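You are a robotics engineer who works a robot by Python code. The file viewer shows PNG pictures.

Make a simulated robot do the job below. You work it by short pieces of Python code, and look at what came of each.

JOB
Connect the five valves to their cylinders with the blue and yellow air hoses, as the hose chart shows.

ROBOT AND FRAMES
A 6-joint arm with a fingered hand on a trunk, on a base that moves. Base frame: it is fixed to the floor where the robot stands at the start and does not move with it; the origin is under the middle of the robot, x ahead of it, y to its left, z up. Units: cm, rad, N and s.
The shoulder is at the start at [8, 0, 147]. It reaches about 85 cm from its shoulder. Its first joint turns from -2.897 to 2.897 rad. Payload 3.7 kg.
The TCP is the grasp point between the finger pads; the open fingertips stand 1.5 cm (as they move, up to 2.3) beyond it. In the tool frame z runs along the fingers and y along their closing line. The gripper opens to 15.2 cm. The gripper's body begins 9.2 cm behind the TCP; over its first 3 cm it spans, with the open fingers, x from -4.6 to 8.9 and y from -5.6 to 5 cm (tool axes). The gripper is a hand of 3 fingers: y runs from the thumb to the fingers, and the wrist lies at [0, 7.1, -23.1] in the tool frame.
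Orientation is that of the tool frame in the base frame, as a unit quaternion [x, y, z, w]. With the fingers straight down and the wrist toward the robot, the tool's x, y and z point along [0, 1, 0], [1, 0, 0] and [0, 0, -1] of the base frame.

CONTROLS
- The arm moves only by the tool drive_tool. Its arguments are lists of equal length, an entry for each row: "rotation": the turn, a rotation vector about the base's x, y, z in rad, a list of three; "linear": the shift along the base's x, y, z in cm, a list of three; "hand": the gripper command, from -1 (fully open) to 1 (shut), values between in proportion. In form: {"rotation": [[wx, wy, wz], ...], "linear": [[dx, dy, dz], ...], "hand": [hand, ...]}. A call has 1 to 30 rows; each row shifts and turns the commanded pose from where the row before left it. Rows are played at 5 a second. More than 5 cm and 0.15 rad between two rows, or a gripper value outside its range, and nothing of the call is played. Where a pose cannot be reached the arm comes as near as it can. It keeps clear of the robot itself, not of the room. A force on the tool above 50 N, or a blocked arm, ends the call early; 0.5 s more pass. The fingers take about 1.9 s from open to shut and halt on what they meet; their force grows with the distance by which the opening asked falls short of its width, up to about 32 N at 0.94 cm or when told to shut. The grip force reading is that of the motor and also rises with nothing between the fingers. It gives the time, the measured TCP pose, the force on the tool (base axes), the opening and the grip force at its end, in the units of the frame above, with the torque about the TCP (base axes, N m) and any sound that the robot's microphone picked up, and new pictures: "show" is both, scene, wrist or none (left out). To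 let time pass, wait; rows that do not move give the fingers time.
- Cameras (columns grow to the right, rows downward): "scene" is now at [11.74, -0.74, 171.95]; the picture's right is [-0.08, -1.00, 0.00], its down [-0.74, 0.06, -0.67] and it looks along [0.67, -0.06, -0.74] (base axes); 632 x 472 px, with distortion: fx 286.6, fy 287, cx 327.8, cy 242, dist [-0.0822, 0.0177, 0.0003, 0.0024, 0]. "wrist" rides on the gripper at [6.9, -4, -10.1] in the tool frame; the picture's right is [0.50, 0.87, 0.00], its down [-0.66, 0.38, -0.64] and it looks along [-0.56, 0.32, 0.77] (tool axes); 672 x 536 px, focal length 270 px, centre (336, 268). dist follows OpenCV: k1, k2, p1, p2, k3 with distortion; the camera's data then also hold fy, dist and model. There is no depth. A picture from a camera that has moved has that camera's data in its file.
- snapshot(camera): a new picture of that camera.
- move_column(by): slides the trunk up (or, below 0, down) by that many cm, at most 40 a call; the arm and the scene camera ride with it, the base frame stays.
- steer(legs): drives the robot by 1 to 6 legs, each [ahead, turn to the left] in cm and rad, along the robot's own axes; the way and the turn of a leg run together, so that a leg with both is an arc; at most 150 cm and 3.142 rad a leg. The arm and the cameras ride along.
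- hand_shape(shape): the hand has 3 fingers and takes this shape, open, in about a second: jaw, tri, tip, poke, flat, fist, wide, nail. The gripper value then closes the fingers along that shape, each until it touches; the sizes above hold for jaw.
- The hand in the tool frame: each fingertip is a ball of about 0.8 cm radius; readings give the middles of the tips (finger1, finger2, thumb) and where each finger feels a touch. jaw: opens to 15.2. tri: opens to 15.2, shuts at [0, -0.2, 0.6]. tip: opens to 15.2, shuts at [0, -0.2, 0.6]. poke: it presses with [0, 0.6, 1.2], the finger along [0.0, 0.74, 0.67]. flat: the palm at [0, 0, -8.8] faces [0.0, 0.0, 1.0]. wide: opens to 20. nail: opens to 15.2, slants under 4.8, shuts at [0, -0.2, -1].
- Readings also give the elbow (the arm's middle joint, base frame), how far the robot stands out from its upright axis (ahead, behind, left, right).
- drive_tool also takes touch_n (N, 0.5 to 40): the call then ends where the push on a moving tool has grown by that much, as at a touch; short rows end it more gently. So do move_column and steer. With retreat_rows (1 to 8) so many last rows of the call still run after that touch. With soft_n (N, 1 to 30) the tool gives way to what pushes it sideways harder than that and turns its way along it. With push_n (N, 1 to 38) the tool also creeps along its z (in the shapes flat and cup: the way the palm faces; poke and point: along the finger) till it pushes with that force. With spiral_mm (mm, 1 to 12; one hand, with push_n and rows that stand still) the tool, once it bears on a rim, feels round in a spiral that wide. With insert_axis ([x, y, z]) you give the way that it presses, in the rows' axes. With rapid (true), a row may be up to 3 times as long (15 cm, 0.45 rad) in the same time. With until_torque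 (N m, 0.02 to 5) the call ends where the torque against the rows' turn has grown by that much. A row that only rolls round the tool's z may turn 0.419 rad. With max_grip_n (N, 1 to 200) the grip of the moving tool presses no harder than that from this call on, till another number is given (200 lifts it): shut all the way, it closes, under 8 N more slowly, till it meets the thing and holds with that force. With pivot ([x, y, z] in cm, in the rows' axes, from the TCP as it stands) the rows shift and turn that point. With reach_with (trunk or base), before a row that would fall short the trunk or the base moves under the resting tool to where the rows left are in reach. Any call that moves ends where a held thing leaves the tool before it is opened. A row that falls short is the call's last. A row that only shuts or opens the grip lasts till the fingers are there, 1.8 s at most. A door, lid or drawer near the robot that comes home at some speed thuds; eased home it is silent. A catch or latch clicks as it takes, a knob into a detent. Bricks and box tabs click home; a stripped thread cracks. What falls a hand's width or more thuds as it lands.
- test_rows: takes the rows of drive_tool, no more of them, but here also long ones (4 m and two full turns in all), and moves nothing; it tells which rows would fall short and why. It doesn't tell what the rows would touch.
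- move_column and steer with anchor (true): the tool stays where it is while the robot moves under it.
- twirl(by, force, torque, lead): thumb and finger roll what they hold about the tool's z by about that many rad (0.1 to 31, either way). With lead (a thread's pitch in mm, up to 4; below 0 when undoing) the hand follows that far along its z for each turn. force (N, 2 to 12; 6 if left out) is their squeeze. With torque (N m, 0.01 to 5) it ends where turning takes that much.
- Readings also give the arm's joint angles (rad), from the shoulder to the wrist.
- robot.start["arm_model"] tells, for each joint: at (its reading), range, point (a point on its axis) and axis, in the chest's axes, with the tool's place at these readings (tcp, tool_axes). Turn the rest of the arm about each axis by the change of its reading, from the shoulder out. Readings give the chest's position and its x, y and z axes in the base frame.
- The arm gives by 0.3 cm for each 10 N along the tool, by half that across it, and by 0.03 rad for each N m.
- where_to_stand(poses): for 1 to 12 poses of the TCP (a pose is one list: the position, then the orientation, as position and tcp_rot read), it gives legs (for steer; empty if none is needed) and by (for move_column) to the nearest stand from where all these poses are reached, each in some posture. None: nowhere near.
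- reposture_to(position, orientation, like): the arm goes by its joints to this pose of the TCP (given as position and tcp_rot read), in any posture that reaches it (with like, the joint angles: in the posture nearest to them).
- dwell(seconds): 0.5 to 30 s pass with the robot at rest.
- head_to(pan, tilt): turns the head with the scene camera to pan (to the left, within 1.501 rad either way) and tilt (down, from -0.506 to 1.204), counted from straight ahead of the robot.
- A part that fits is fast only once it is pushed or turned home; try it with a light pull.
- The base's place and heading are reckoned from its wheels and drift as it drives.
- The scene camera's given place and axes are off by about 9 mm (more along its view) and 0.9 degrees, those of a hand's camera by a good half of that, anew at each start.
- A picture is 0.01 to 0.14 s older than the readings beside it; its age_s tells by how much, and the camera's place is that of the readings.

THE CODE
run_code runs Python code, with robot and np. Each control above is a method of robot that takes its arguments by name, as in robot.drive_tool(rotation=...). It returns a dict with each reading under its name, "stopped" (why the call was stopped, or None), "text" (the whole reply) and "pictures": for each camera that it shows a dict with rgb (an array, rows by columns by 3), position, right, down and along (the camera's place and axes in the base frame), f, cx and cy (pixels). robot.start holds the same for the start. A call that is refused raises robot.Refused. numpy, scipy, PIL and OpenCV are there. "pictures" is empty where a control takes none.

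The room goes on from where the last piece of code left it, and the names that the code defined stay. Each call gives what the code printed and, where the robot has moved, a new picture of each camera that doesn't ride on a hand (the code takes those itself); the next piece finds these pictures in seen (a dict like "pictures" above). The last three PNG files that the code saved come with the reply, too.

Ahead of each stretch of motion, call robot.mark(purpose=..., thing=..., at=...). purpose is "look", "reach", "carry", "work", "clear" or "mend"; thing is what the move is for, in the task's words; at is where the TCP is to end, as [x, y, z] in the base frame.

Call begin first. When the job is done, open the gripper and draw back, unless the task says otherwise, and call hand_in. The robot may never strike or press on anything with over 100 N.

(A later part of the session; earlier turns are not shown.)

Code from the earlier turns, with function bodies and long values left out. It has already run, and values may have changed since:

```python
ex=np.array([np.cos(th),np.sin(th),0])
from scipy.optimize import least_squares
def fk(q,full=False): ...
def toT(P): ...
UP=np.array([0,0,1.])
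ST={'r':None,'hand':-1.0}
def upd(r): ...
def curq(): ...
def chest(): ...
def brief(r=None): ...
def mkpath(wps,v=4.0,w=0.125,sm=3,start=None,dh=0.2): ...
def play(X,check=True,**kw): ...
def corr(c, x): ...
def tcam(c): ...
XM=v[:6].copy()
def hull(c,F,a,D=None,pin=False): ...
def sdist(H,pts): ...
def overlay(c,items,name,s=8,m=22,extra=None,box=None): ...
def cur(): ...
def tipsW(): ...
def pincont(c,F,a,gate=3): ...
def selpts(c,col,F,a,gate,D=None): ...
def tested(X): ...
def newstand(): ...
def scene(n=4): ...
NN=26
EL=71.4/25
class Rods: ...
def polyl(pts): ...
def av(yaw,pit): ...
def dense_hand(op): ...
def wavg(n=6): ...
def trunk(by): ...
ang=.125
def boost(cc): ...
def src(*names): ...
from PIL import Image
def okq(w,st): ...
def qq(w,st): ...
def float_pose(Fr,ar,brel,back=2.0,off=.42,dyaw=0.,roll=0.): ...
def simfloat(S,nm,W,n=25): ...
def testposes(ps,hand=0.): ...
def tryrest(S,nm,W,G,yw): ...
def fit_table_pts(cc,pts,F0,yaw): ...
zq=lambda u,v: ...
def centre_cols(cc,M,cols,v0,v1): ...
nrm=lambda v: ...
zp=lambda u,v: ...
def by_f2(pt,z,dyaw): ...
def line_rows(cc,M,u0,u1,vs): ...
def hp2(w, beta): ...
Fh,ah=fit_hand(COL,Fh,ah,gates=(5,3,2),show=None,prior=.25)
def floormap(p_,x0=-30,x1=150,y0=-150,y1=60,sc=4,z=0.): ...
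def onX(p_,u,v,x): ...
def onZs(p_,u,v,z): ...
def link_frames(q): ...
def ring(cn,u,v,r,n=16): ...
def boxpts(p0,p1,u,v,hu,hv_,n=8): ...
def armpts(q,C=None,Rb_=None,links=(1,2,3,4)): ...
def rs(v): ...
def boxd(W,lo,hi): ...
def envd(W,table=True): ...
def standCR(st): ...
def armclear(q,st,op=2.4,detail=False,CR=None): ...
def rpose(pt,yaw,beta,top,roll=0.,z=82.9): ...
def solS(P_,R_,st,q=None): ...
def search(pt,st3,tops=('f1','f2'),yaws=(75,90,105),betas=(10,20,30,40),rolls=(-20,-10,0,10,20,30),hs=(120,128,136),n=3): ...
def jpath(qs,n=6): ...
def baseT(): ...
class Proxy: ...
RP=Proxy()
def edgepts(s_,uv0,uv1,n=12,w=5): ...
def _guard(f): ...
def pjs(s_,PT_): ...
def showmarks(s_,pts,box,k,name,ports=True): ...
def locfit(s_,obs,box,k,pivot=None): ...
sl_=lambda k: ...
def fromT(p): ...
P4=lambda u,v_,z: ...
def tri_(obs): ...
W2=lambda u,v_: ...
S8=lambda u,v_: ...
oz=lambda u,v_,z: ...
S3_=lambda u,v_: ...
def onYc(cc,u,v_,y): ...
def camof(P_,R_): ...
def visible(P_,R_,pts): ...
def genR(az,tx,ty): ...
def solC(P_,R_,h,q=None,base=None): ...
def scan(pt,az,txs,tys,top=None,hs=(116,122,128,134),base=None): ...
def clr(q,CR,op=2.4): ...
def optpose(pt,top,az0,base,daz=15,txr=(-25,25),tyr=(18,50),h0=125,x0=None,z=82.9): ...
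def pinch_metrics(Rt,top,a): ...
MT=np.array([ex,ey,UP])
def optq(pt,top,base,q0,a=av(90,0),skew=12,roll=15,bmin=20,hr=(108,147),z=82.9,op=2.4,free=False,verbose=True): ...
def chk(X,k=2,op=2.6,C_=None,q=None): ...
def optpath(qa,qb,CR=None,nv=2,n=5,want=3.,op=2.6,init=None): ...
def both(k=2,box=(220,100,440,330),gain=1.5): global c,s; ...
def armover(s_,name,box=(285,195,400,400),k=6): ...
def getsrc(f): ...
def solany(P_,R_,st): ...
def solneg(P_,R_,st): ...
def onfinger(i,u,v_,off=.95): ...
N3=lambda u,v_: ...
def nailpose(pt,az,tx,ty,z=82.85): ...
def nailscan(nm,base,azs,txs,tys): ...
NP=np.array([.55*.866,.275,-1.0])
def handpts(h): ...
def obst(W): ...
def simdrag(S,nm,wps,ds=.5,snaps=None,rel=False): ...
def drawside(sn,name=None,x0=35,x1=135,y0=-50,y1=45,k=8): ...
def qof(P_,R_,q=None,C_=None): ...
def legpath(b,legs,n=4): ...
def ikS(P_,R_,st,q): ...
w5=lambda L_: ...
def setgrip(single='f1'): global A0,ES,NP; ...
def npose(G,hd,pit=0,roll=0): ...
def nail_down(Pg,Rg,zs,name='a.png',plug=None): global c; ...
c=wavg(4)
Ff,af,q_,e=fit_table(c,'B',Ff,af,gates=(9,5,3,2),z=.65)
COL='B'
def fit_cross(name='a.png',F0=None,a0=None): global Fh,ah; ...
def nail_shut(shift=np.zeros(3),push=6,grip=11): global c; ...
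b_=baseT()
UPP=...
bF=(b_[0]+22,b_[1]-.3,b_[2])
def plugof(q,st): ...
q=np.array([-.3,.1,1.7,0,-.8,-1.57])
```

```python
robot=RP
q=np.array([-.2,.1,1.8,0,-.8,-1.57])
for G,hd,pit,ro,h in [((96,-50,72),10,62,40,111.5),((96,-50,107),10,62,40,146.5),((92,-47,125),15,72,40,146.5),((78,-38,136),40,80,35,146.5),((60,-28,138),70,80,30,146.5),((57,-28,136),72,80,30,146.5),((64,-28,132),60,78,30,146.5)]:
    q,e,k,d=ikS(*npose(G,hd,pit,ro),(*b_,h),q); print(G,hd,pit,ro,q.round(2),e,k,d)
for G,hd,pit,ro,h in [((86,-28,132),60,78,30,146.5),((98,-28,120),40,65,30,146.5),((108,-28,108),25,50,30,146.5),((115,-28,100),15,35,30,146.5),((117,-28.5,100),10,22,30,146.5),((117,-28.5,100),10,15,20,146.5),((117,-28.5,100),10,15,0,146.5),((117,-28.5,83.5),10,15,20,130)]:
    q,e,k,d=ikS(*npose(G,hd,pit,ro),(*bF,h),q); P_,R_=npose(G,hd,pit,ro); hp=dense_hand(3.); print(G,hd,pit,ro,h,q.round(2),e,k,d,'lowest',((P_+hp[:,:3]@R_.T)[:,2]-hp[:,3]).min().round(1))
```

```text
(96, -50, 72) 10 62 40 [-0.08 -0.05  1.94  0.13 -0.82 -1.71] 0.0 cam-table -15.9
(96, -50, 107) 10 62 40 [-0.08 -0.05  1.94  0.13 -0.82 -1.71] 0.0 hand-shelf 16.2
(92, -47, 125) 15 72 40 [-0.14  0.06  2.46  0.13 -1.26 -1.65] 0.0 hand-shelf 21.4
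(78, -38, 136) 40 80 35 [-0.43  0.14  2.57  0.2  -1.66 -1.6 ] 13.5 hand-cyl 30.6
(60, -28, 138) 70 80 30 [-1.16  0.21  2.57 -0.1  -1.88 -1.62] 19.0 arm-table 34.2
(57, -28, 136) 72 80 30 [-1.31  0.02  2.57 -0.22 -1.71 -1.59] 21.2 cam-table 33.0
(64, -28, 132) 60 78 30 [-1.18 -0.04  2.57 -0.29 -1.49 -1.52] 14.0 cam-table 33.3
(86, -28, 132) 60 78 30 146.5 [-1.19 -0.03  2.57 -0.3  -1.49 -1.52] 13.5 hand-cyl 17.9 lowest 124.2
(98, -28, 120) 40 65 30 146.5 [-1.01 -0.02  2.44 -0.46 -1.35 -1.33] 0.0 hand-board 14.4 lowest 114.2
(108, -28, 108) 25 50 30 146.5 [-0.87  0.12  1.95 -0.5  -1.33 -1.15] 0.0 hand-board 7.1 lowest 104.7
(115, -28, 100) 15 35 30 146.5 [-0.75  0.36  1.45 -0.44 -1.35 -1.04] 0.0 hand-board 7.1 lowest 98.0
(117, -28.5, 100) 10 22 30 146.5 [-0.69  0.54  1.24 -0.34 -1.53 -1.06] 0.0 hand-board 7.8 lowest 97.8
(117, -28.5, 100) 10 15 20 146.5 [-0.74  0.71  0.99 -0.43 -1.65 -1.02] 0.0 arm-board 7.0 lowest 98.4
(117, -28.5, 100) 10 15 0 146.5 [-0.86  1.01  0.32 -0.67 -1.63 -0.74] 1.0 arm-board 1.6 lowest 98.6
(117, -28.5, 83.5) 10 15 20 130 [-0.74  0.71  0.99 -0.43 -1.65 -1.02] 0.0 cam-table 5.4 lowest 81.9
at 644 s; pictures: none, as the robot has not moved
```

```python
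robot=RP
q=np.array([-.08,-.05,1.94,.13,-.82,-1.71])
SW=[((103,-49,135),12,75,40),((103,-44,159),18,85,40),((88,-22,160),45,85,40),((70,-12,160),66,85,40),((56,-11,159),80,85,40),((55,-18,138),80,82,38),((55,-28,113),78,72,35),((75,-29,112),48,62,32)]
for w in SW:
    q,e,k,d=ikS(*npose(*w),(*b_,146.5),q); P_,R_=fk(q); print(w,q.round(2),e,k,d,'wrist',(P_+R_@[0,7.1,-23.1]).round(0))
for w in [((97,-29,112),48,62,32),((108,-29,106),25,45,30),((117,-29,100),10,20,22)]:
    q,e,k,d=ikS(*npose(*w),(*bF,146.5),q); print(w,q.round(2),e,k,d)
S_=Rods(dict(B5=polyl([(55,-28,114),(54.7,-29,108),(54.5,-30,100),(54.5,-30,70),(54.5,-30,42.7)]) if False else np.array([[55,-28,114-i*EL] for i in range(NN)],float))); S_.env=True
S_.clamp('B5L',np.array([55,-28,114.]),av(78,85))
sn=simdrag(S_,'B5L',[(55,-28,113,78,72)],ds=.1); print(S_.x[-1])
```

```text
((103, -49, 135), 12, 75, 40) [-0.07  0.5   2.21  0.15 -1.41 -1.63] 0.0 hand-shelf 21.5 wrist [41.  2. -6.]
((103, -44, 159), 18, 85, 40) [-0.15  1.11  2.07  0.18 -1.7  -1.56] 0.0 hand-wall 24.7 wrist [42.  5. 14.]
((88, -22, 160), 45, 85, 40) [-0.64  1.14  2.06  0.16 -1.72 -1.56] 0.0 hand-gusset 21.4 wrist [36. 21. 15.]
((70, -12, 160), 66, 85, 40) [-1.02  1.14  2.09  0.15 -1.75 -1.56] 0.0 hand-board 34.3 wrist [26. 28. 15.]
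((56, -11, 159), 80, 85, 40) [-1.27  1.11  2.2   0.15 -1.83 -1.55] 0.0 arm-cyl 45.2 wrist [17. 30. 14.]
((55, -18, 138), 80, 82, 38) [-1.25  0.37  2.57  0.13 -1.53 -1.6 ] 0.7 arm-table 33.7 wrist [16. 23. -6.]
((55, -28, 113), 78, 72, 35) [-1.15 -0.43  2.36  0.2  -0.68 -1.8 ] 0.0 cam-table 24.0 wrist [ 14.  13. -27.]
((75, -29, 112), 48, 62, 32) [-0.84 -0.17  2.28 -0.15 -1.03 -1.5 ] 0.0 cam-table 24.6 wrist [ 22.  16. -24.]
((97, -29, 112), 48, 62, 32) [-0.85 -0.17  2.28 -0.16 -1.03 -1.49] 0.0 hand-cyl 13.3
((108, -29, 106), 25, 45, 30) [-0.83  0.13  1.92 -0.44 -1.38 -1.19] 0.0 hand-board 7.8
((117, -29, 100), 10, 20, 22) [-0.74  0.61  1.15 -0.45 -1.62 -1.02] 0.0 hand-board 8.0
max load [ 83.   0.  26. 173.   1.]
[ 54.36 -30.72  42.73]
at 644 s; pictures: none, as the robot has not moved
```

```python
robot=RP
P,R=cur(); robot.mark(purpose="mend",thing="put the fallen blue hose back on the table",at=fromT([117,-29,84]).tolist())
qa=[-.0,.3,1.32,.45,-1.62,1.6]
X=mkpath([(P+2.4*UP,R,None,.8),(P+7*UP+.5*ex,R,None,1.8)]+[(p_,r_,None,2.5) for p_,r_ in jpath([qof(P+7*UP+.5*ex,R),qa],3)],sm=2,start=(P-.1*UP,R),w=.1)
r=play(tested(X)); brief(); assert not r['stopped']
c=wavg(3); fit_cross('a.png'); print(toT(cur()[0]))
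```

```text
t 646.7 stop None P [73.219, -81.716, 13.64] F [-0.0, 0.2, -0.8] w 1.76 ff 8.1 q [0.002, 0.295, 0.0, 1.33, 0.45, -1.627, 1.6] chest z 71.45
   fingertips [[1.31, 0.75, -1.07], [-1.47, 0.78, -1.03], [0.02, -1.66, -1.08]]
   touch [[1.21, 0.04, -0.88], [-0.99, 0.29, -0.97], [0.05, -1.25, -0.98]]
   joints allow a turn about the tool's z of [1.222, -0.873]
pitch in hand 1.5 axis below tips [0.37 0.26 0.35] back [ 2.41 -0.36  1.32] touch dz [0.19, 0.06, 0.1] 89 25
[ 89.87 -62.88  13.68]
at 647 s; pictures: scene, a.png
```

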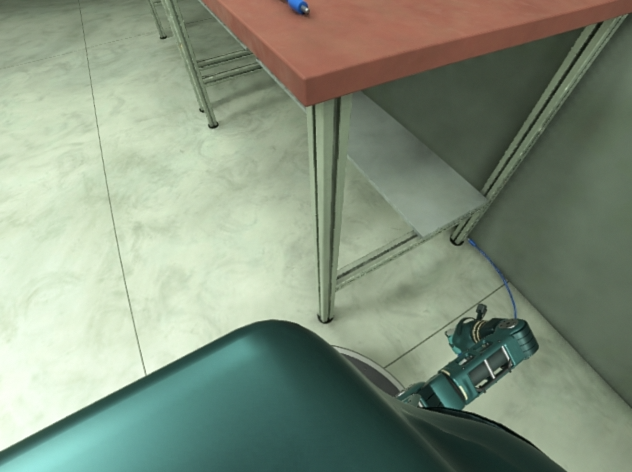

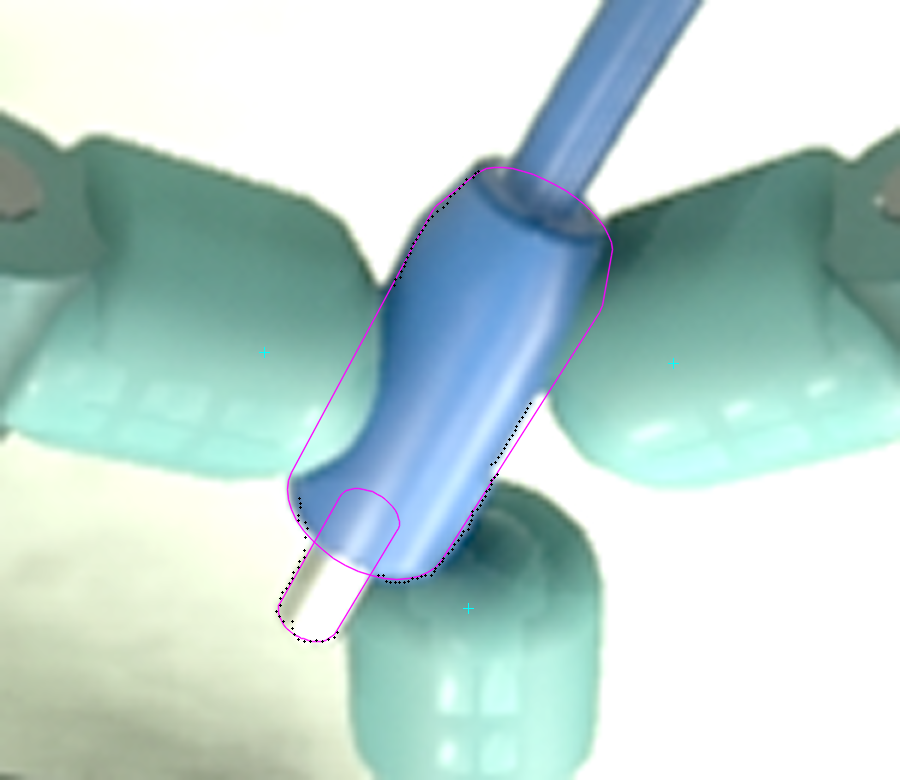

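```python
robot=RP
QH=[-.08,-.05,1.94,.13,-.82,-1.71]
X=mkpath([(p_,r_,None,4.) for p_,r_ in jpath([curq(),[-.03,.33,1.45,.1,-1.7,.6],[-.03,.27,1.6,0,-1.6,-.5],[-.05,.12,1.8,.05,-1.2,-1.35],QH])],w=.145); chk(X,4,2.)
r=play(tested(X)); brief(); assert not r['stopped']
c=wavg(3); fit_cross('a.png'); print(toT(cur()[0]))
```

```text
0 [ 0.    0.3   1.33  0.45 -1.63  1.6 ] 0.0 [ 89.9 -62.9  13.7] cam-table -60.8
4 [-0.01  0.31  1.38  0.32 -1.66  1.22] 0.0 [ 94.5 -65.   15.8] cam-table -59.0
8 [-0.03  0.33  1.44  0.14 -1.69  0.7 ] 0.0 [ 99.8 -65.6  19.6] cam-table -57.4
12 [-0.03  0.3   1.51  0.06 -1.66  0.15] 0.0 [102.8 -62.7  22.4] cam-table -56.9
16 [-0.03  0.27  1.59  0.01 -1.6  -0.4 ] 0.0 [102.9 -58.7  24.4] cam-table -57.2
20 [-0.04  0.2   1.7   0.02 -1.41 -0.91] 0.0 [101.6 -54.3  26.9] cam-table -57.8
24 [-0.06  0.09  1.82  0.06 -1.14 -1.39] 0.0 [ 98.9 -51.1  29.1] cam-table -57.5
28 [-0.08 -0.05  1.94  0.13 -0.82 -1.71] 0.0 [ 95.7 -49.   31.6] cam-table -56.1
28 [-0.08 -0.05  1.94  0.13 -0.82 -1.71] 0.0 [ 95.7 -49.   31.6] cam-table -56.1
t 652.8 stop None P [82.104, -69.428, 31.66] F [-0.1, 0.3, 0.1] w 1.75 ff 7.8 q [-0.077, -0.049, 0.0, 1.939, 0.143, -0.82, -1.721] chest z 71.45
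   fingertips [[1.31, 0.75, -1.07], [-1.31, 0.73, -1.15], [0.0, -1.57, -1.17]]
   touch [[1.15, 0.06, -0.82], [-1.06, 0.32, -0.96], [0.07, -1.12, -1.07]]
   joints allow a turn about the tool's z of [5.236, -0.524]
pitch in hand 2.4 axis below tips [0.25 0.22 0.3 ] back [ 1.99 -0.59  1.1 ] touch dz [0.25, 0.19, 0.1] 74 2
[ 95.72 -48.96  31.63]
at 653 s; pictures: scene, a.png
```

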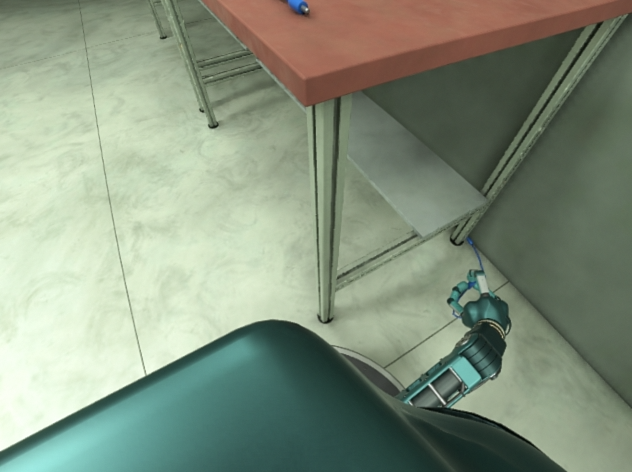

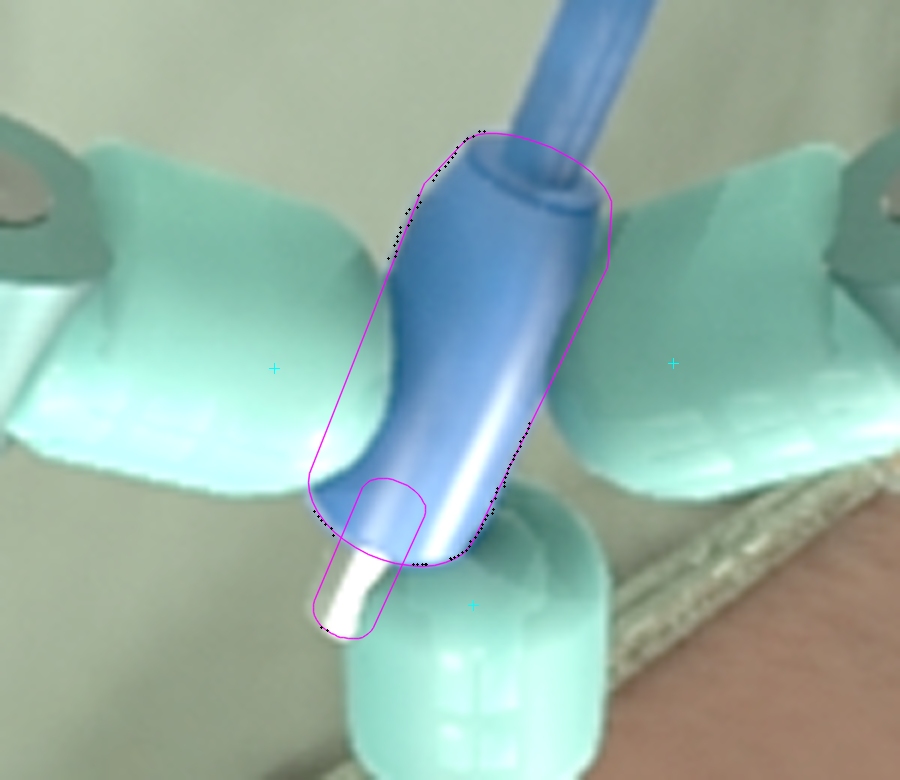

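```python
robot=RP
c_old=c; r=trunk(40); assert not r['stopped']
c=wavg(3); fit_cross('a.png'); print(toT(cur()[0]))
def flick(c0,c1,name='b.png',box=(290,210,380,315),k=6):
    ims=[np.array(Image.fromarray(boost(x)['rgb']).crop(box).resize(((box[2]-box[0])*k,(box[3]-box[1])*k),Image.LANCZOS)) for x in (c0,c1)]
    for im in ims:
        for v_ in range(0,im.shape[0],60): im[v_,::4]=(255,0,0)
        for u in range(0,im.shape[1],60): im[::4,u]=(255,0,0)
    Image.fromarray(np.hstack(ims)).save(name)
flick(c_old,c)
```

```text
t 658.2 stop None P [82.045, -69.489, 71.51] F [-0.1, -0.1, 0.2] w 1.87 ff 7.3 q [-0.077, -0.047, 0.0, 1.944, 0.143, -0.827, -1.719] chest z 111.3
   fingertips [[1.37, 0.82, -1.2], [-1.3, 0.83, -1.27], [0.0, -1.57, -1.17]]
   touch [[1.08, 0.08, -0.62], [-1.01, 0.38, -1.15], [0.09, -1.08, -0.97]]
pitch in hand 1.2 axis below tips [0.48 0.49 0.42] back [ 2.09 -0.52  1.27] touch dz [0.58, 0.12, 0.2] 73 13
[ 95.7  -49.13  71.43]
at 658 s; pictures: scene, a.png, b.png
```

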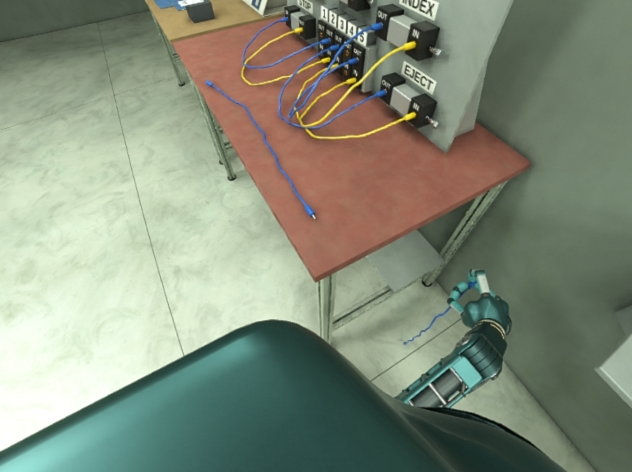

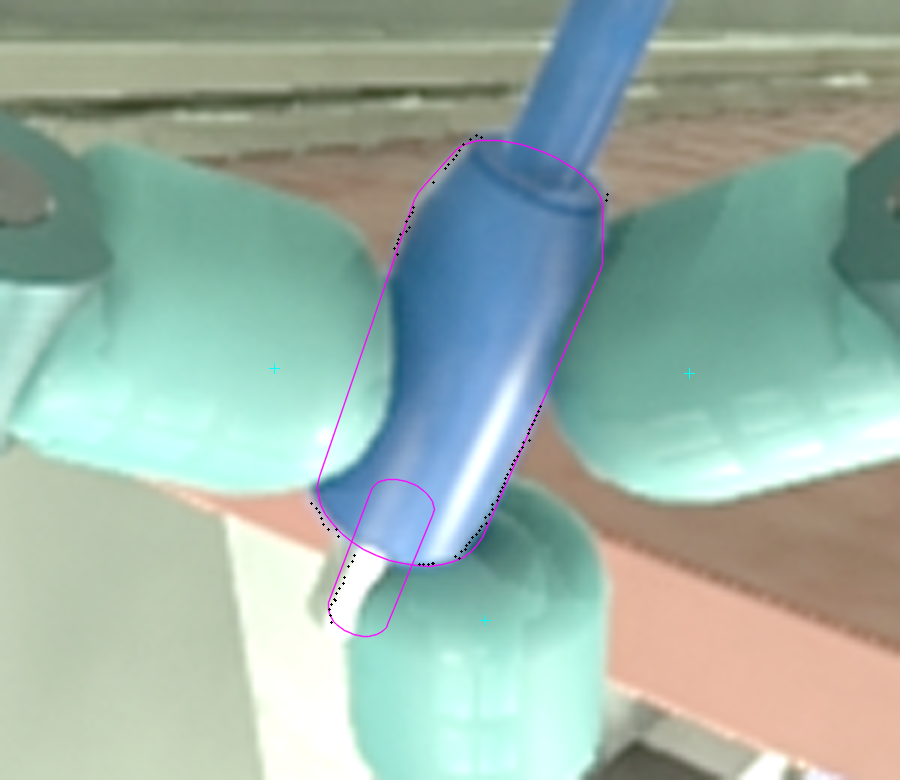

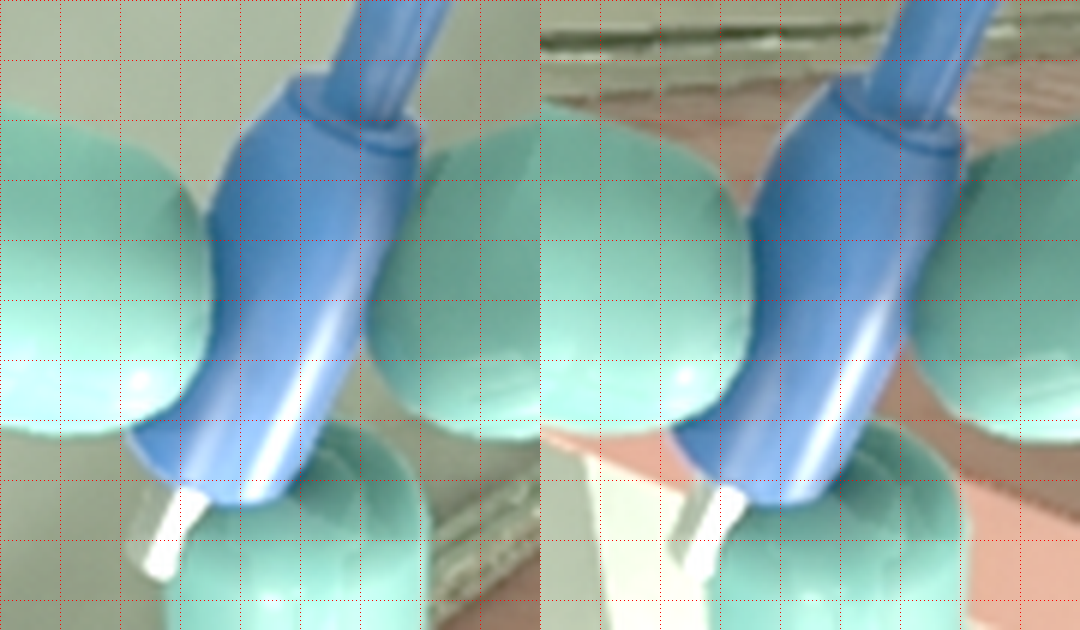

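```python
robot=RP
r=trunk(35.3); assert not r['stopped']
X=mkpath([(*npose(*w),None,4.6) for w in SW[:2]],w=.12); chk(X,4,2.)
r=play(tested(X)); brief(); assert not r['stopped']
c=wavg(3); flick(c_old,c); s=scene(2); Image.fromarray(s['rgb']).resize((1264,944),Image.LANCZOS).save('a.png')
```

```text
t 663.1 stop None P [82.165, -69.487, 106.88] F [0.09, 0.4, -0.5] w 1.87 ff 7.2 q [-0.077, -0.047, 0.0, 1.941, 0.143, -0.824, -1.719] chest z 146.64
   fingertips [[1.37, 0.82, -1.2], [-1.3, 0.83, -1.27], [0.0, -1.57, -1.17]]
   touch [[1.1, 0.11, -0.72], [-1.12, 0.32, -1.16], [0.06, -1.13, -1.0]]
0 [-0.07 -0.05  1.94  0.15 -0.82 -1.72] 0.0 [ 95.7 -49.  106.8] hand-shelf 16.1
4 [-0.07  0.15  2.15  0.14 -1.12 -1.68] 0.0 [ 99.2 -48.5 119.8] hand-shelf 16.6
8 [-0.08  0.55  2.21  0.15 -1.45 -1.63] 0.0 [103.  -47.3 137.1] hand-shelf 23.2
12 [-0.14  1.    2.12  0.17 -1.67 -1.57] 0.0 [103.1 -43.8 154.6] arm-shelf 23.8
14 [-0.15  1.11  2.06  0.18 -1.69 -1.57] 0.0 [103.1 -42.9 159. ] hand-wall 24.7
t 666.7 stop None P [90.561, -64.997, 159.21] F [-0.8, 0.29, 0.1] w 1.86 ff 8.2 q [-0.162, 1.121, 0.0, 2.065, 0.161, -1.702, -1.566] chest z 146.65
   fingertips [[1.37, 0.82, -1.2], [-1.32, 0.66, -1.23], [0.0, -1.57, -1.17]]
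   touch [[1.12, 0.11, -0.6], [-1.08, 0.14, -1.06], [0.07, -1.09, -0.97]]
   joints allow a turn about the tool's z of [0.349, -1.222]
at 667 s; pictures: scene, b.png, a.png
```

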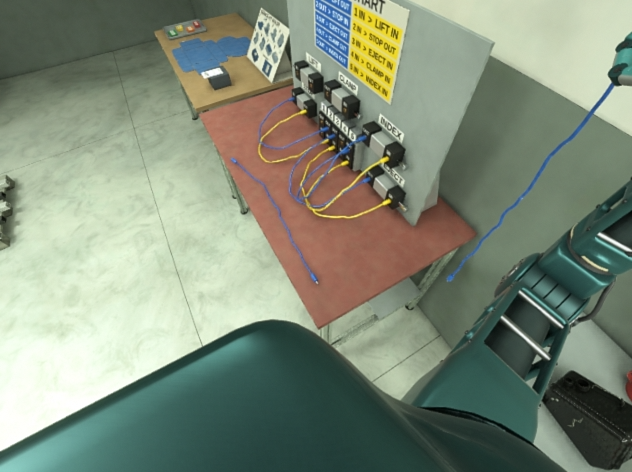

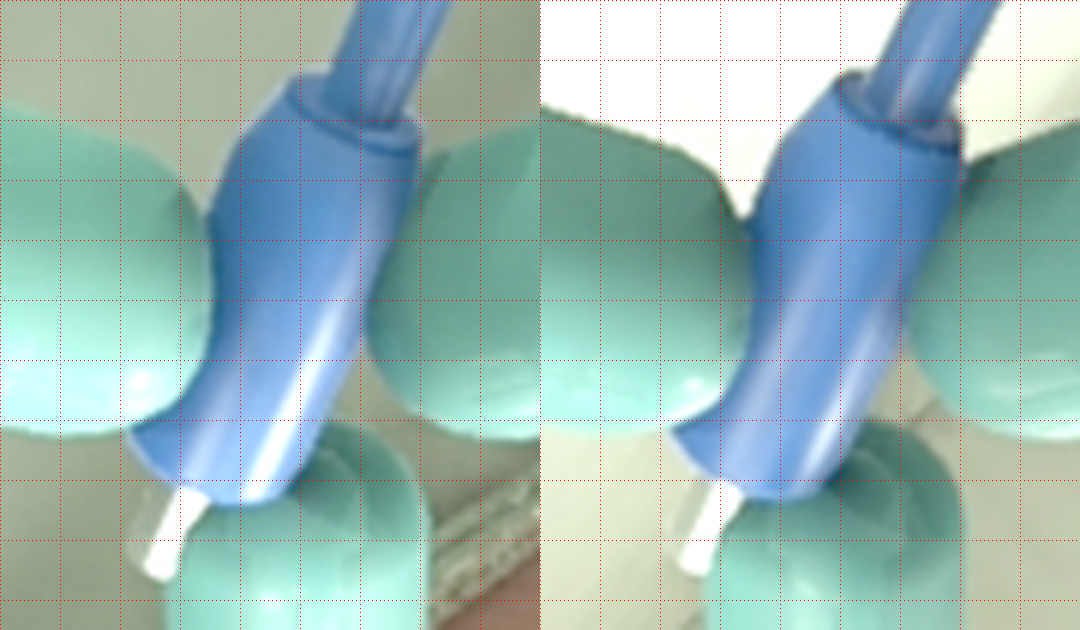

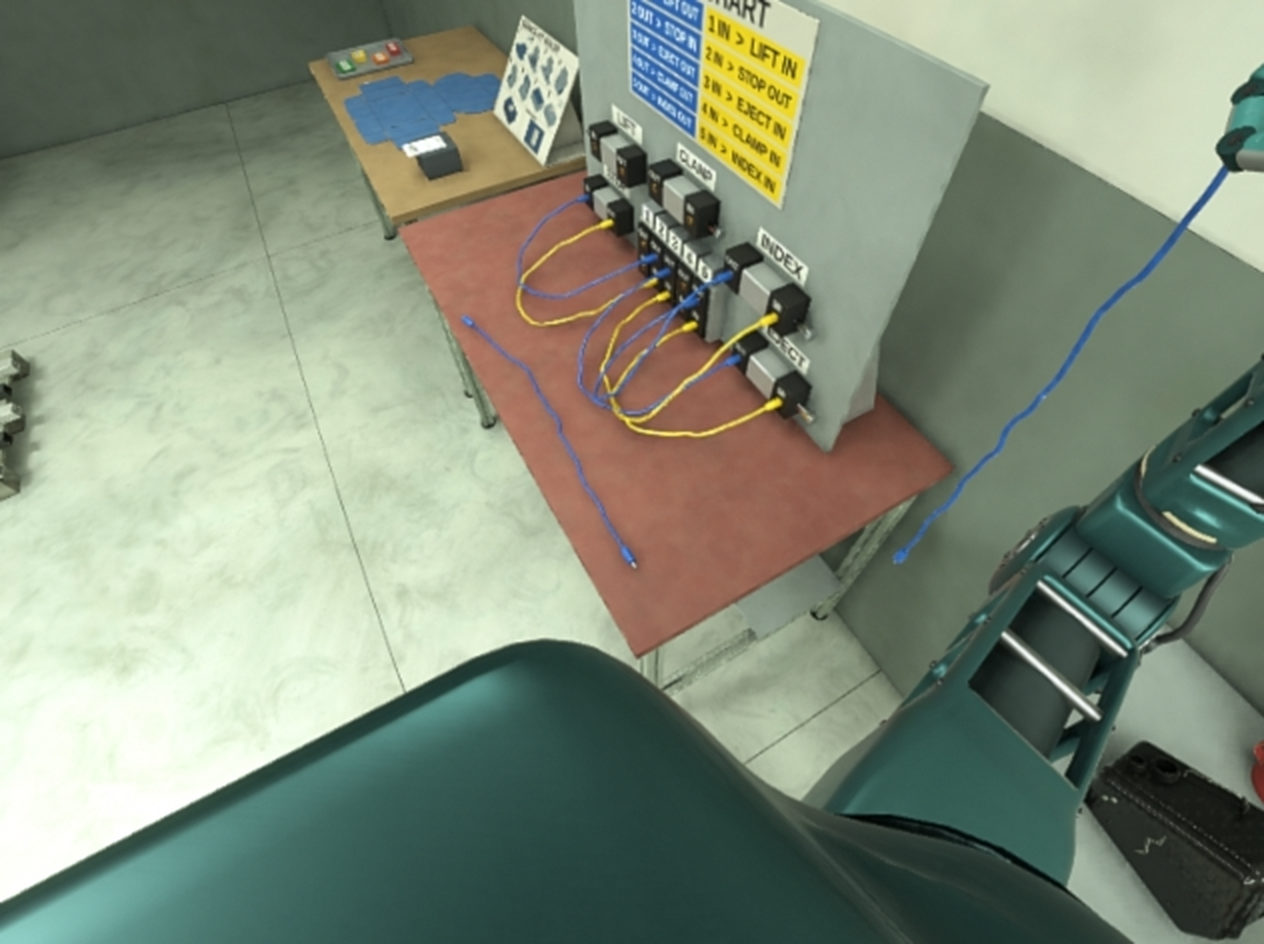

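```python
robot=RP
b_=baseT(); q=curq()
L1=[((90,-24,160),42,85,40),((72,-12,160),64,85,40),((57,-9,157),80,85,40),((55.5,-9,144),80,83,38),((56,-9.5,131),78,78,36),((63,-12,128),66,72,34),((70,-15,125),55,66,32)]
X=mkpath([(*npose(*w),None,4.) for w in L1],w=.11); chk(X,4,2.); qe=qof(*npose(*L1[-1]),q=np.array([-1.,.2,2.2,0,-1.2,-1.5]))
bF=(b_[0]+21,b_[1]-.3,b_[2]); q=qe
L2=[((102,-20,111),32,48,30),((112,-24,100),15,28,26),((115.5,-25.5,96),8,14,20)]
for w in [((91,-15.3,125),55,66,32)]+L2:
    q,e,k,d=ikS(*npose(*w),(*bF,146.6),q); P_,R_=npose(*w); hp=dense_hand(3.); print(w,q.round(2),e,k,d,'lowest below G',(w[0][2]-((P_+hp[:,:3]@R_.T)[:,2]-hp[:,3]).min()).round(1))
```

```text
0 [-0.16  1.12  2.06  0.16 -1.7  -1.57] 0.0 [102.9 -42.7 159.2] hand-wall 24.9
4 [-0.36  1.13  2.11  0.17 -1.75 -1.56] 0.0 [ 96.3 -33.  159.6] hand-gusset 24.0
8 [-0.65  1.14  2.08  0.17 -1.73 -1.56] 0.0 [ 86.5 -21.  160. ] hand-gusset 22.2
12 [-0.93  1.14  2.09  0.16 -1.74 -1.56] 0.0 [ 73.2 -12.7 159.9] hand-board 31.3
16 [-1.2   1.05  2.15  0.16 -1.71 -1.56] 0.0 [ 58.8  -8.9 157. ] hand-board 42.3
20 [-1.31  0.66  2.26  0.06 -1.48 -1.59] 0.0 [ 54.7  -8.4 143.7] arm-table 36.5
24 [-1.32  0.33  2.24 -0.1  -1.25 -1.53] 0.0 [ 57.5  -9.6 130.2] arm-table 33.7
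28 [-1.2   0.28  2.25 -0.32 -1.39 -1.43] 0.0 [ 68.4 -13.6 125.2] hand-cyl 31.1
29 [-1.19  0.28  2.24 -0.34 -1.41 -1.42] 0.0 [ 69.5 -14.  124.8] hand-cyl 30.2
((91, -15.3, 125), 55, 66, 32) [-1.2   0.28  2.25 -0.35 -1.41 -1.42] 0.0 hand-board 14.0 lowest below G 6.1
((102, -20, 111), 32, 48, 30) [-1.05  0.26  1.9  -0.52 -1.47 -1.15] 0.0 hand-cyl 2.5 lowest below G 3.0
((112, -24, 100), 15, 28, 26) [-0.86  0.5   1.28 -0.47 -1.51 -0.96] 0.0 hand-board 2.2 lowest below G 1.9
((115.5, -25.5, 96), 8, 14, 20) [-0.78  0.87  0.5  -0.43 -1.41 -0.82] 0.0 arm-board 4.0 lowest below G 1.6
at 667 s; pictures: none, as the robot has not moved
```

```python
robot=RP
L1[-2]=((62,-12.5,128),66,72,34); L1[-1]=((68,-16.5,124),55,66,32)
X=mkpath([(*npose(*w),None,4.) for w in L1],w=.11)
r=play(tested(X)); brief(); assert not r['stopped']
c=wavg(3); flick(c_old,c); s=scene(2); Image.fromarray(s['rgb']).resize((1264,944),Image.LANCZOS).save('a.png'); Image.fromarray(c['rgb']).resize((1008,804),Image.LANCZOS).save('c.png')
```

```text
t 673.1 stop None P [62.425, -30.485, 123.59] F [-0.69, -1.01, 0.6] w 1.8 ff 7.7 q [-1.218, 0.211, 0.0, 2.306, -0.363, -1.403, -1.4] chest z 146.65
   fingertips [[1.29, 0.77, -1.11], [-1.32, 0.66, -1.23], [0.0, -1.57, -1.17]]
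   touch [[1.05, 0.08, -0.61], [-0.97, 0.2, -1.11], [0.1, -1.11, -1.02]]
   joints allow a turn about the tool's z of [0.873, -1.222]
at 674 s; pictures: scene, b.png, a.png, c.png
```

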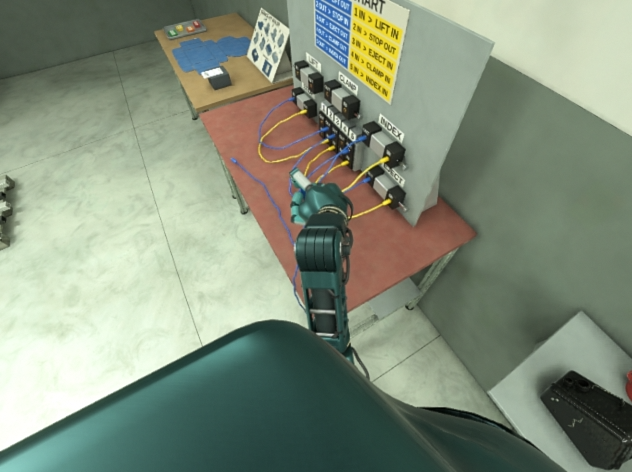

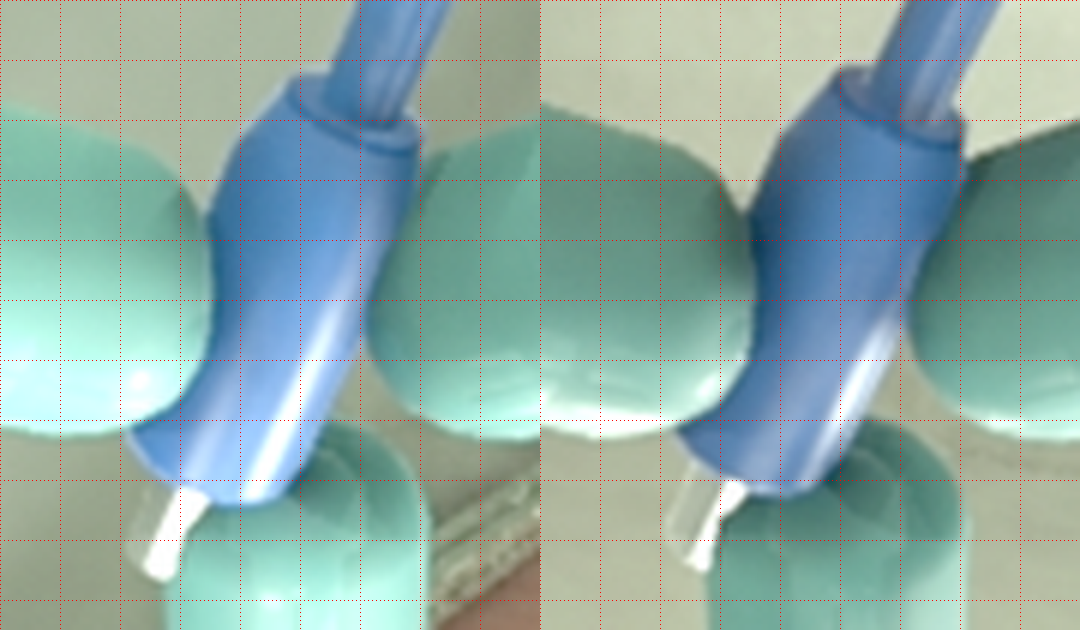

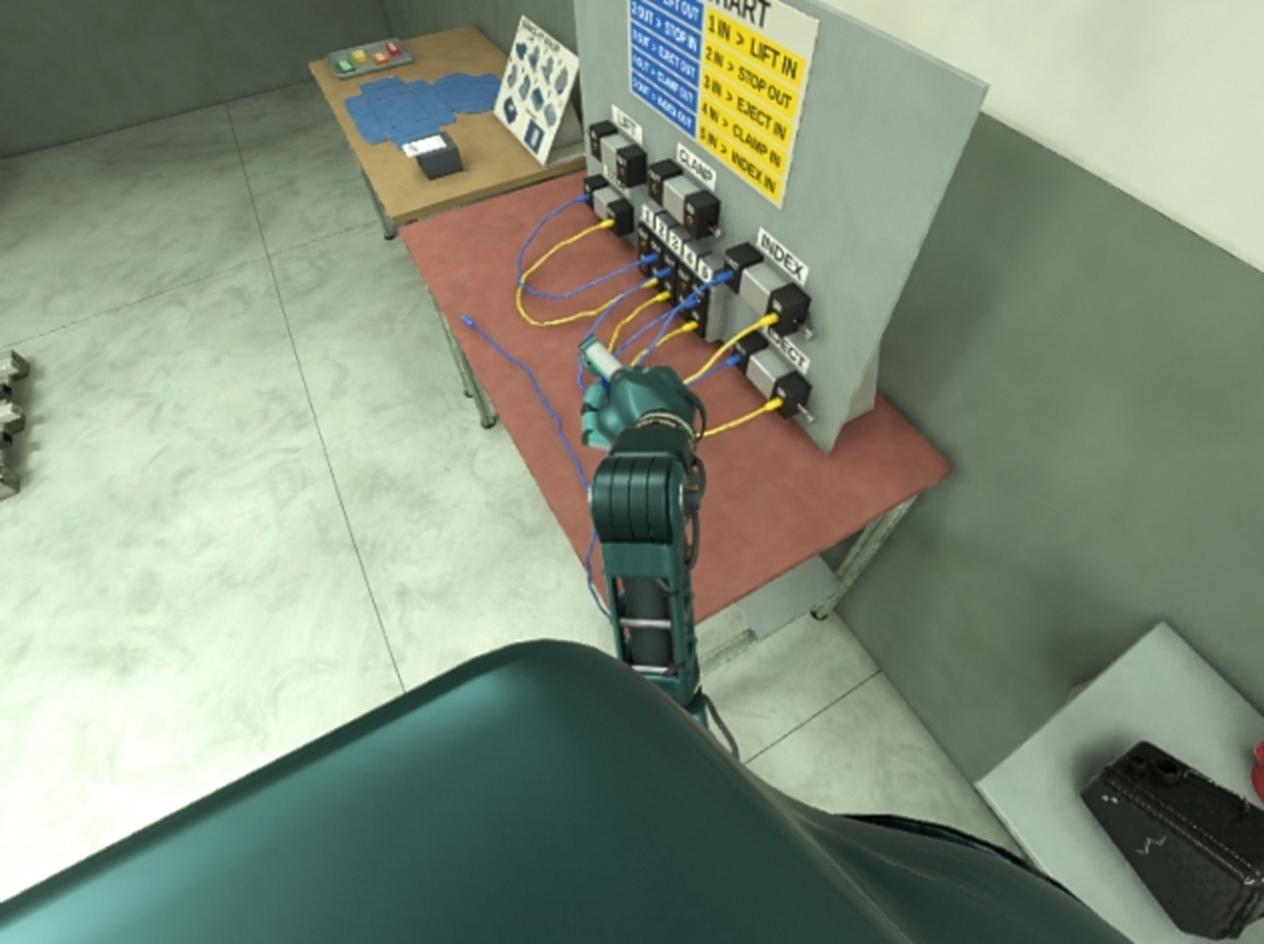

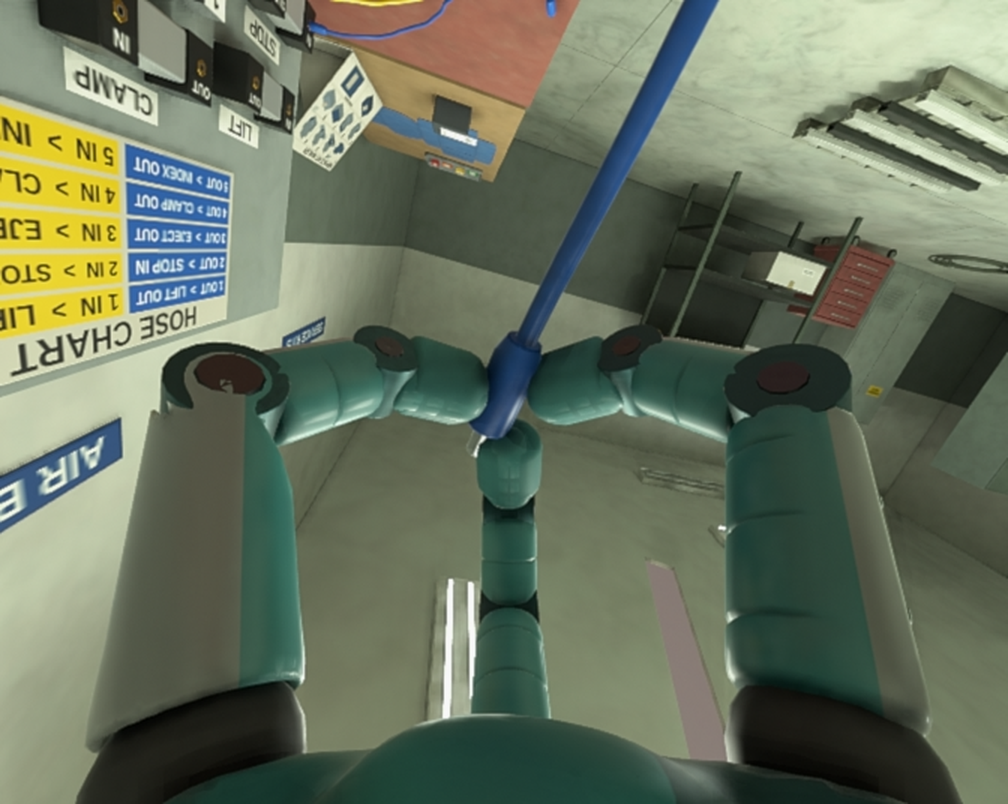

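```python
robot=RP
X=mkpath([(*npose((74,-30,114),46,60,32),None,3.5)],w=.11); chk(X,3,2.)
r=play(tested(X)); brief(); assert not r['stopped']
r=upd(robot.steer(legs=[[23,0]])); newstand(); brief(); print(baseT(),toT(cur()[0])); assert not r['stopped']
c=wavg(3); flick(c_old,c); s=scene(2); Image.fromarray(s['rgb']).resize((1264,944),Image.LANCZOS).save('a.png')
```

```text
0 [-1.22  0.21  2.3  -0.36 -1.4  -1.4 ] 0.0 [ 67.8 -15.6 123.6] hand-cyl 31.4
3 [-1.12  0.08  2.36 -0.32 -1.35 -1.4 ] 0.0 [ 69.7 -20.1 120.3] hand-cyl 29.7
6 [-0.94 -0.11  2.39 -0.24 -1.23 -1.44] 0.0 [ 72.6 -26.7 115.4] cam-table 28.4
8 [-0.87 -0.17  2.38 -0.2  -1.18 -1.47] 0.0 [ 73.6 -29.  113.7] cam-table 27.0
t 678.2 stop None P [64.95, -44.801, 113.79] F [0.2, -0.3, -0.9] w 1.79 ff 7.6 q [-0.878, -0.169, 0.0, 2.389, -0.208, -1.183, -1.464] chest z 146.65
   fingertips [[1.29, 0.77, -1.11], [-1.32, 0.66, -1.23], [0.0, -1.57, -1.17]]
   touch [[1.09, 0.11, -0.59], [-0.99, 0.25, -1.16], [0.09, -1.15, -1.04]]
   joints allow a turn about the tool's z of [1.047, -0.873]
t 680.6 stop None P [86.96, -50.207, 113.71] F [-0.31, 1.0, -0.5] w 1.77 ff 7.2 q [-0.878, -0.169, 0.0, 2.389, -0.208, -1.183, -1.464] chest z 146.53
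   fingertips [[1.25, 0.66, -1.1], [-1.29, 0.64, -1.09], [0.0, -1.57, -1.17]]
   touch [[1.14, 0.07, -0.64], [-1.03, 0.21, -0.92], [0.08, -1.09, -1.01]]
[ 65.38 -63.74  -0.67] [ 96.02 -29.18 113.65]
at 681 s; pictures: scene, b.png, a.png
```

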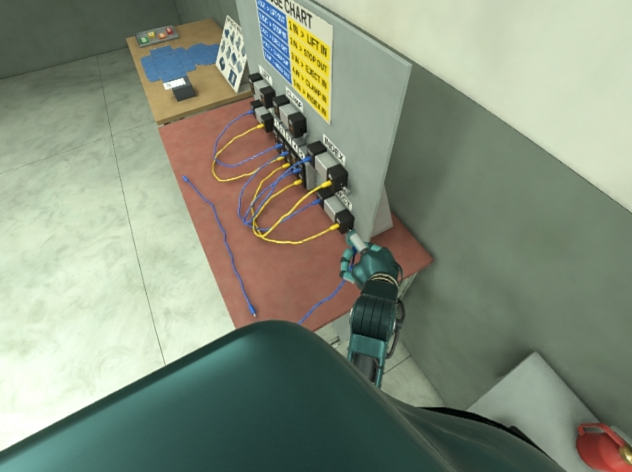

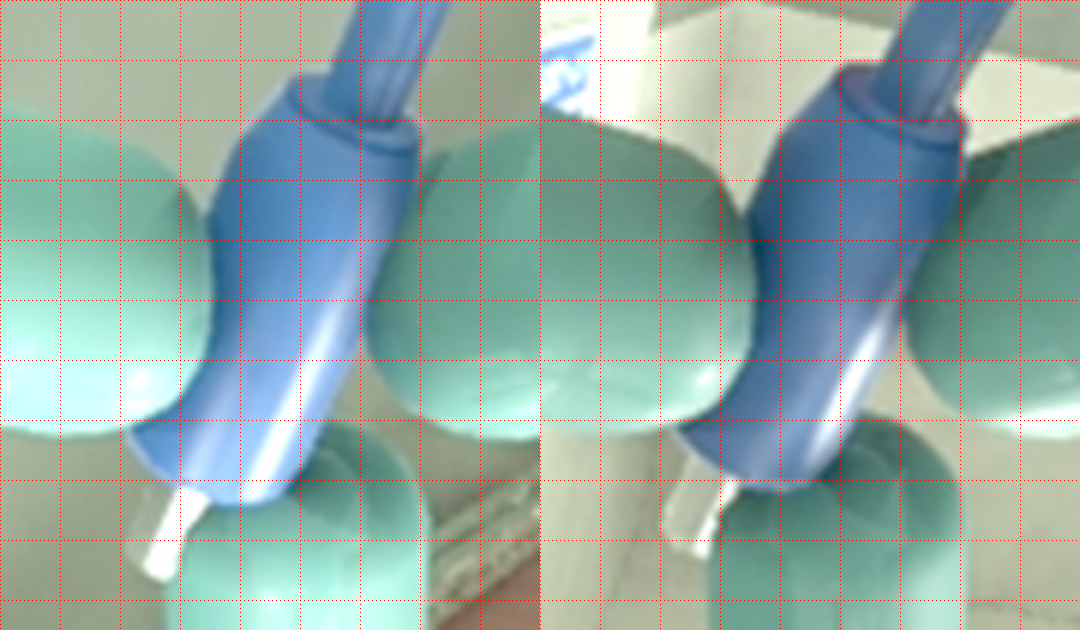

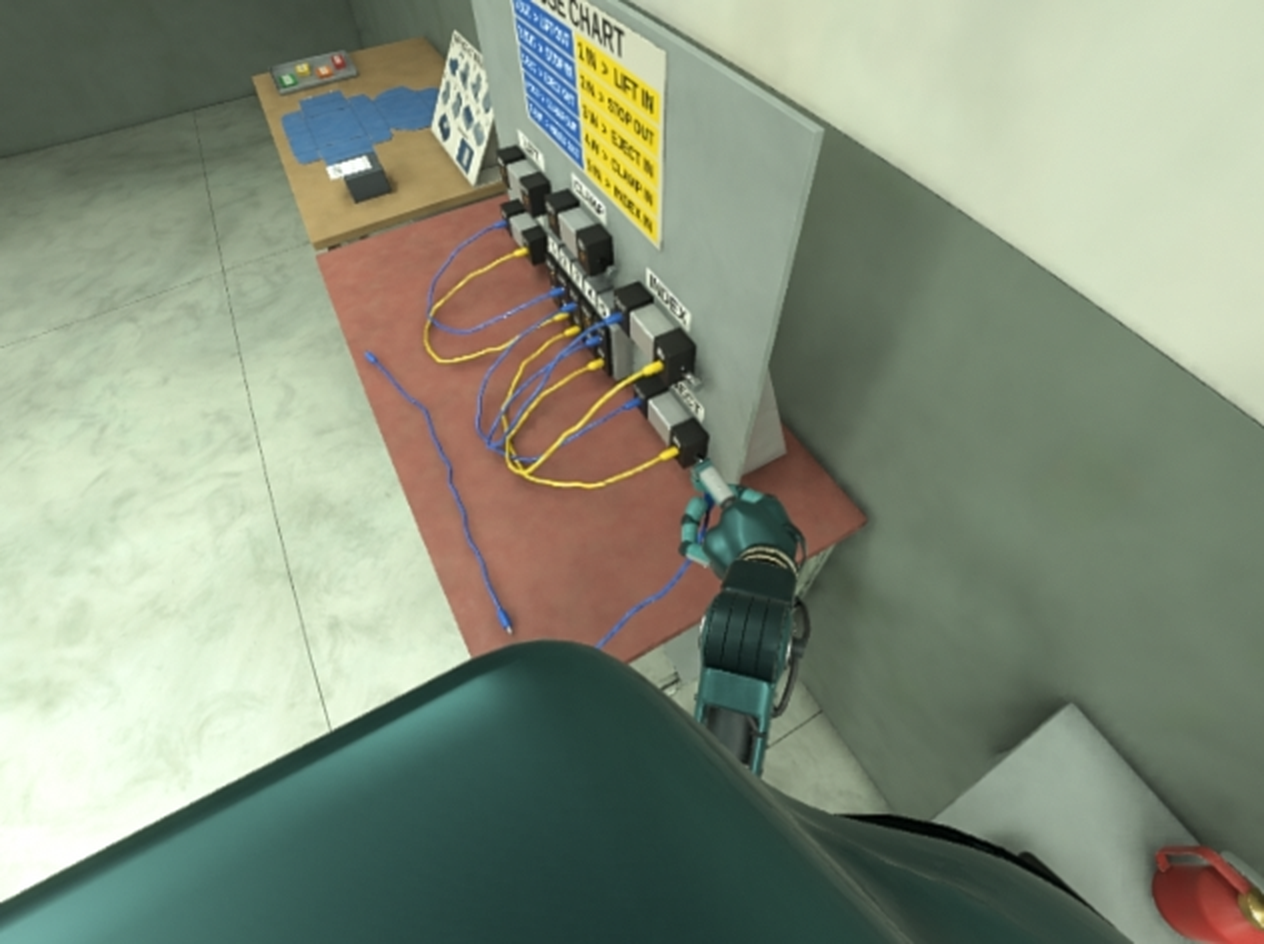

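```python
robot=RP
c=wavg(3); s=scene(6); Image.fromarray(c['rgb']).resize((1008,804),Image.LANCZOS).save('c.png')
Image.fromarray(s['rgb']).crop((230,240,380,350)).resize((1200,880),Image.LANCZOS).save('a.png')
for u,v_ in [(690,560),(655,598),(630,612),(598,648)]:
    print([onZs(s,u/2-.25,v_/2-.25,z).round(1).tolist() for z in (82.3,86,92,100)])
print('edge',onZs(s,630/2,662/2,81.9),onZs(s,700/2,622/2,81.9),toT(s['position']))
P,R=cur(); print(toT(P+R@Fh),ang(toT(R@ah)))
```

```text
[[99.6, -24.6, 82.3], [98.4, -25.9, 86.0], [96.6, -28.1, 92.0], [94.1, -31.0, 100.0]]
[[91.2, -27.3, 82.3], [90.4, -28.6, 86.0], [89.1, -30.5, 92.0], [87.4, -33.2, 100.0]]
[[86.6, -27.3, 82.3], [86.0, -28.5, 86.0], [85.0, -30.5, 92.0], [83.7, -33.2, 100.0]]
[[79.5, -29.8, 82.3], [79.2, -30.9, 86.0], [78.7, -32.7, 92.0], [78.1, -35.2, 100.0]]
edge [ 82.7  -34.16  81.9 ] [ 95.27 -34.35  81.9 ] [ 72.62 -56.01 168.83]
[ 96.34 -29.53 114.8 ] [71.38 65.67]
at 681 s; pictures: c.png, a.png
```

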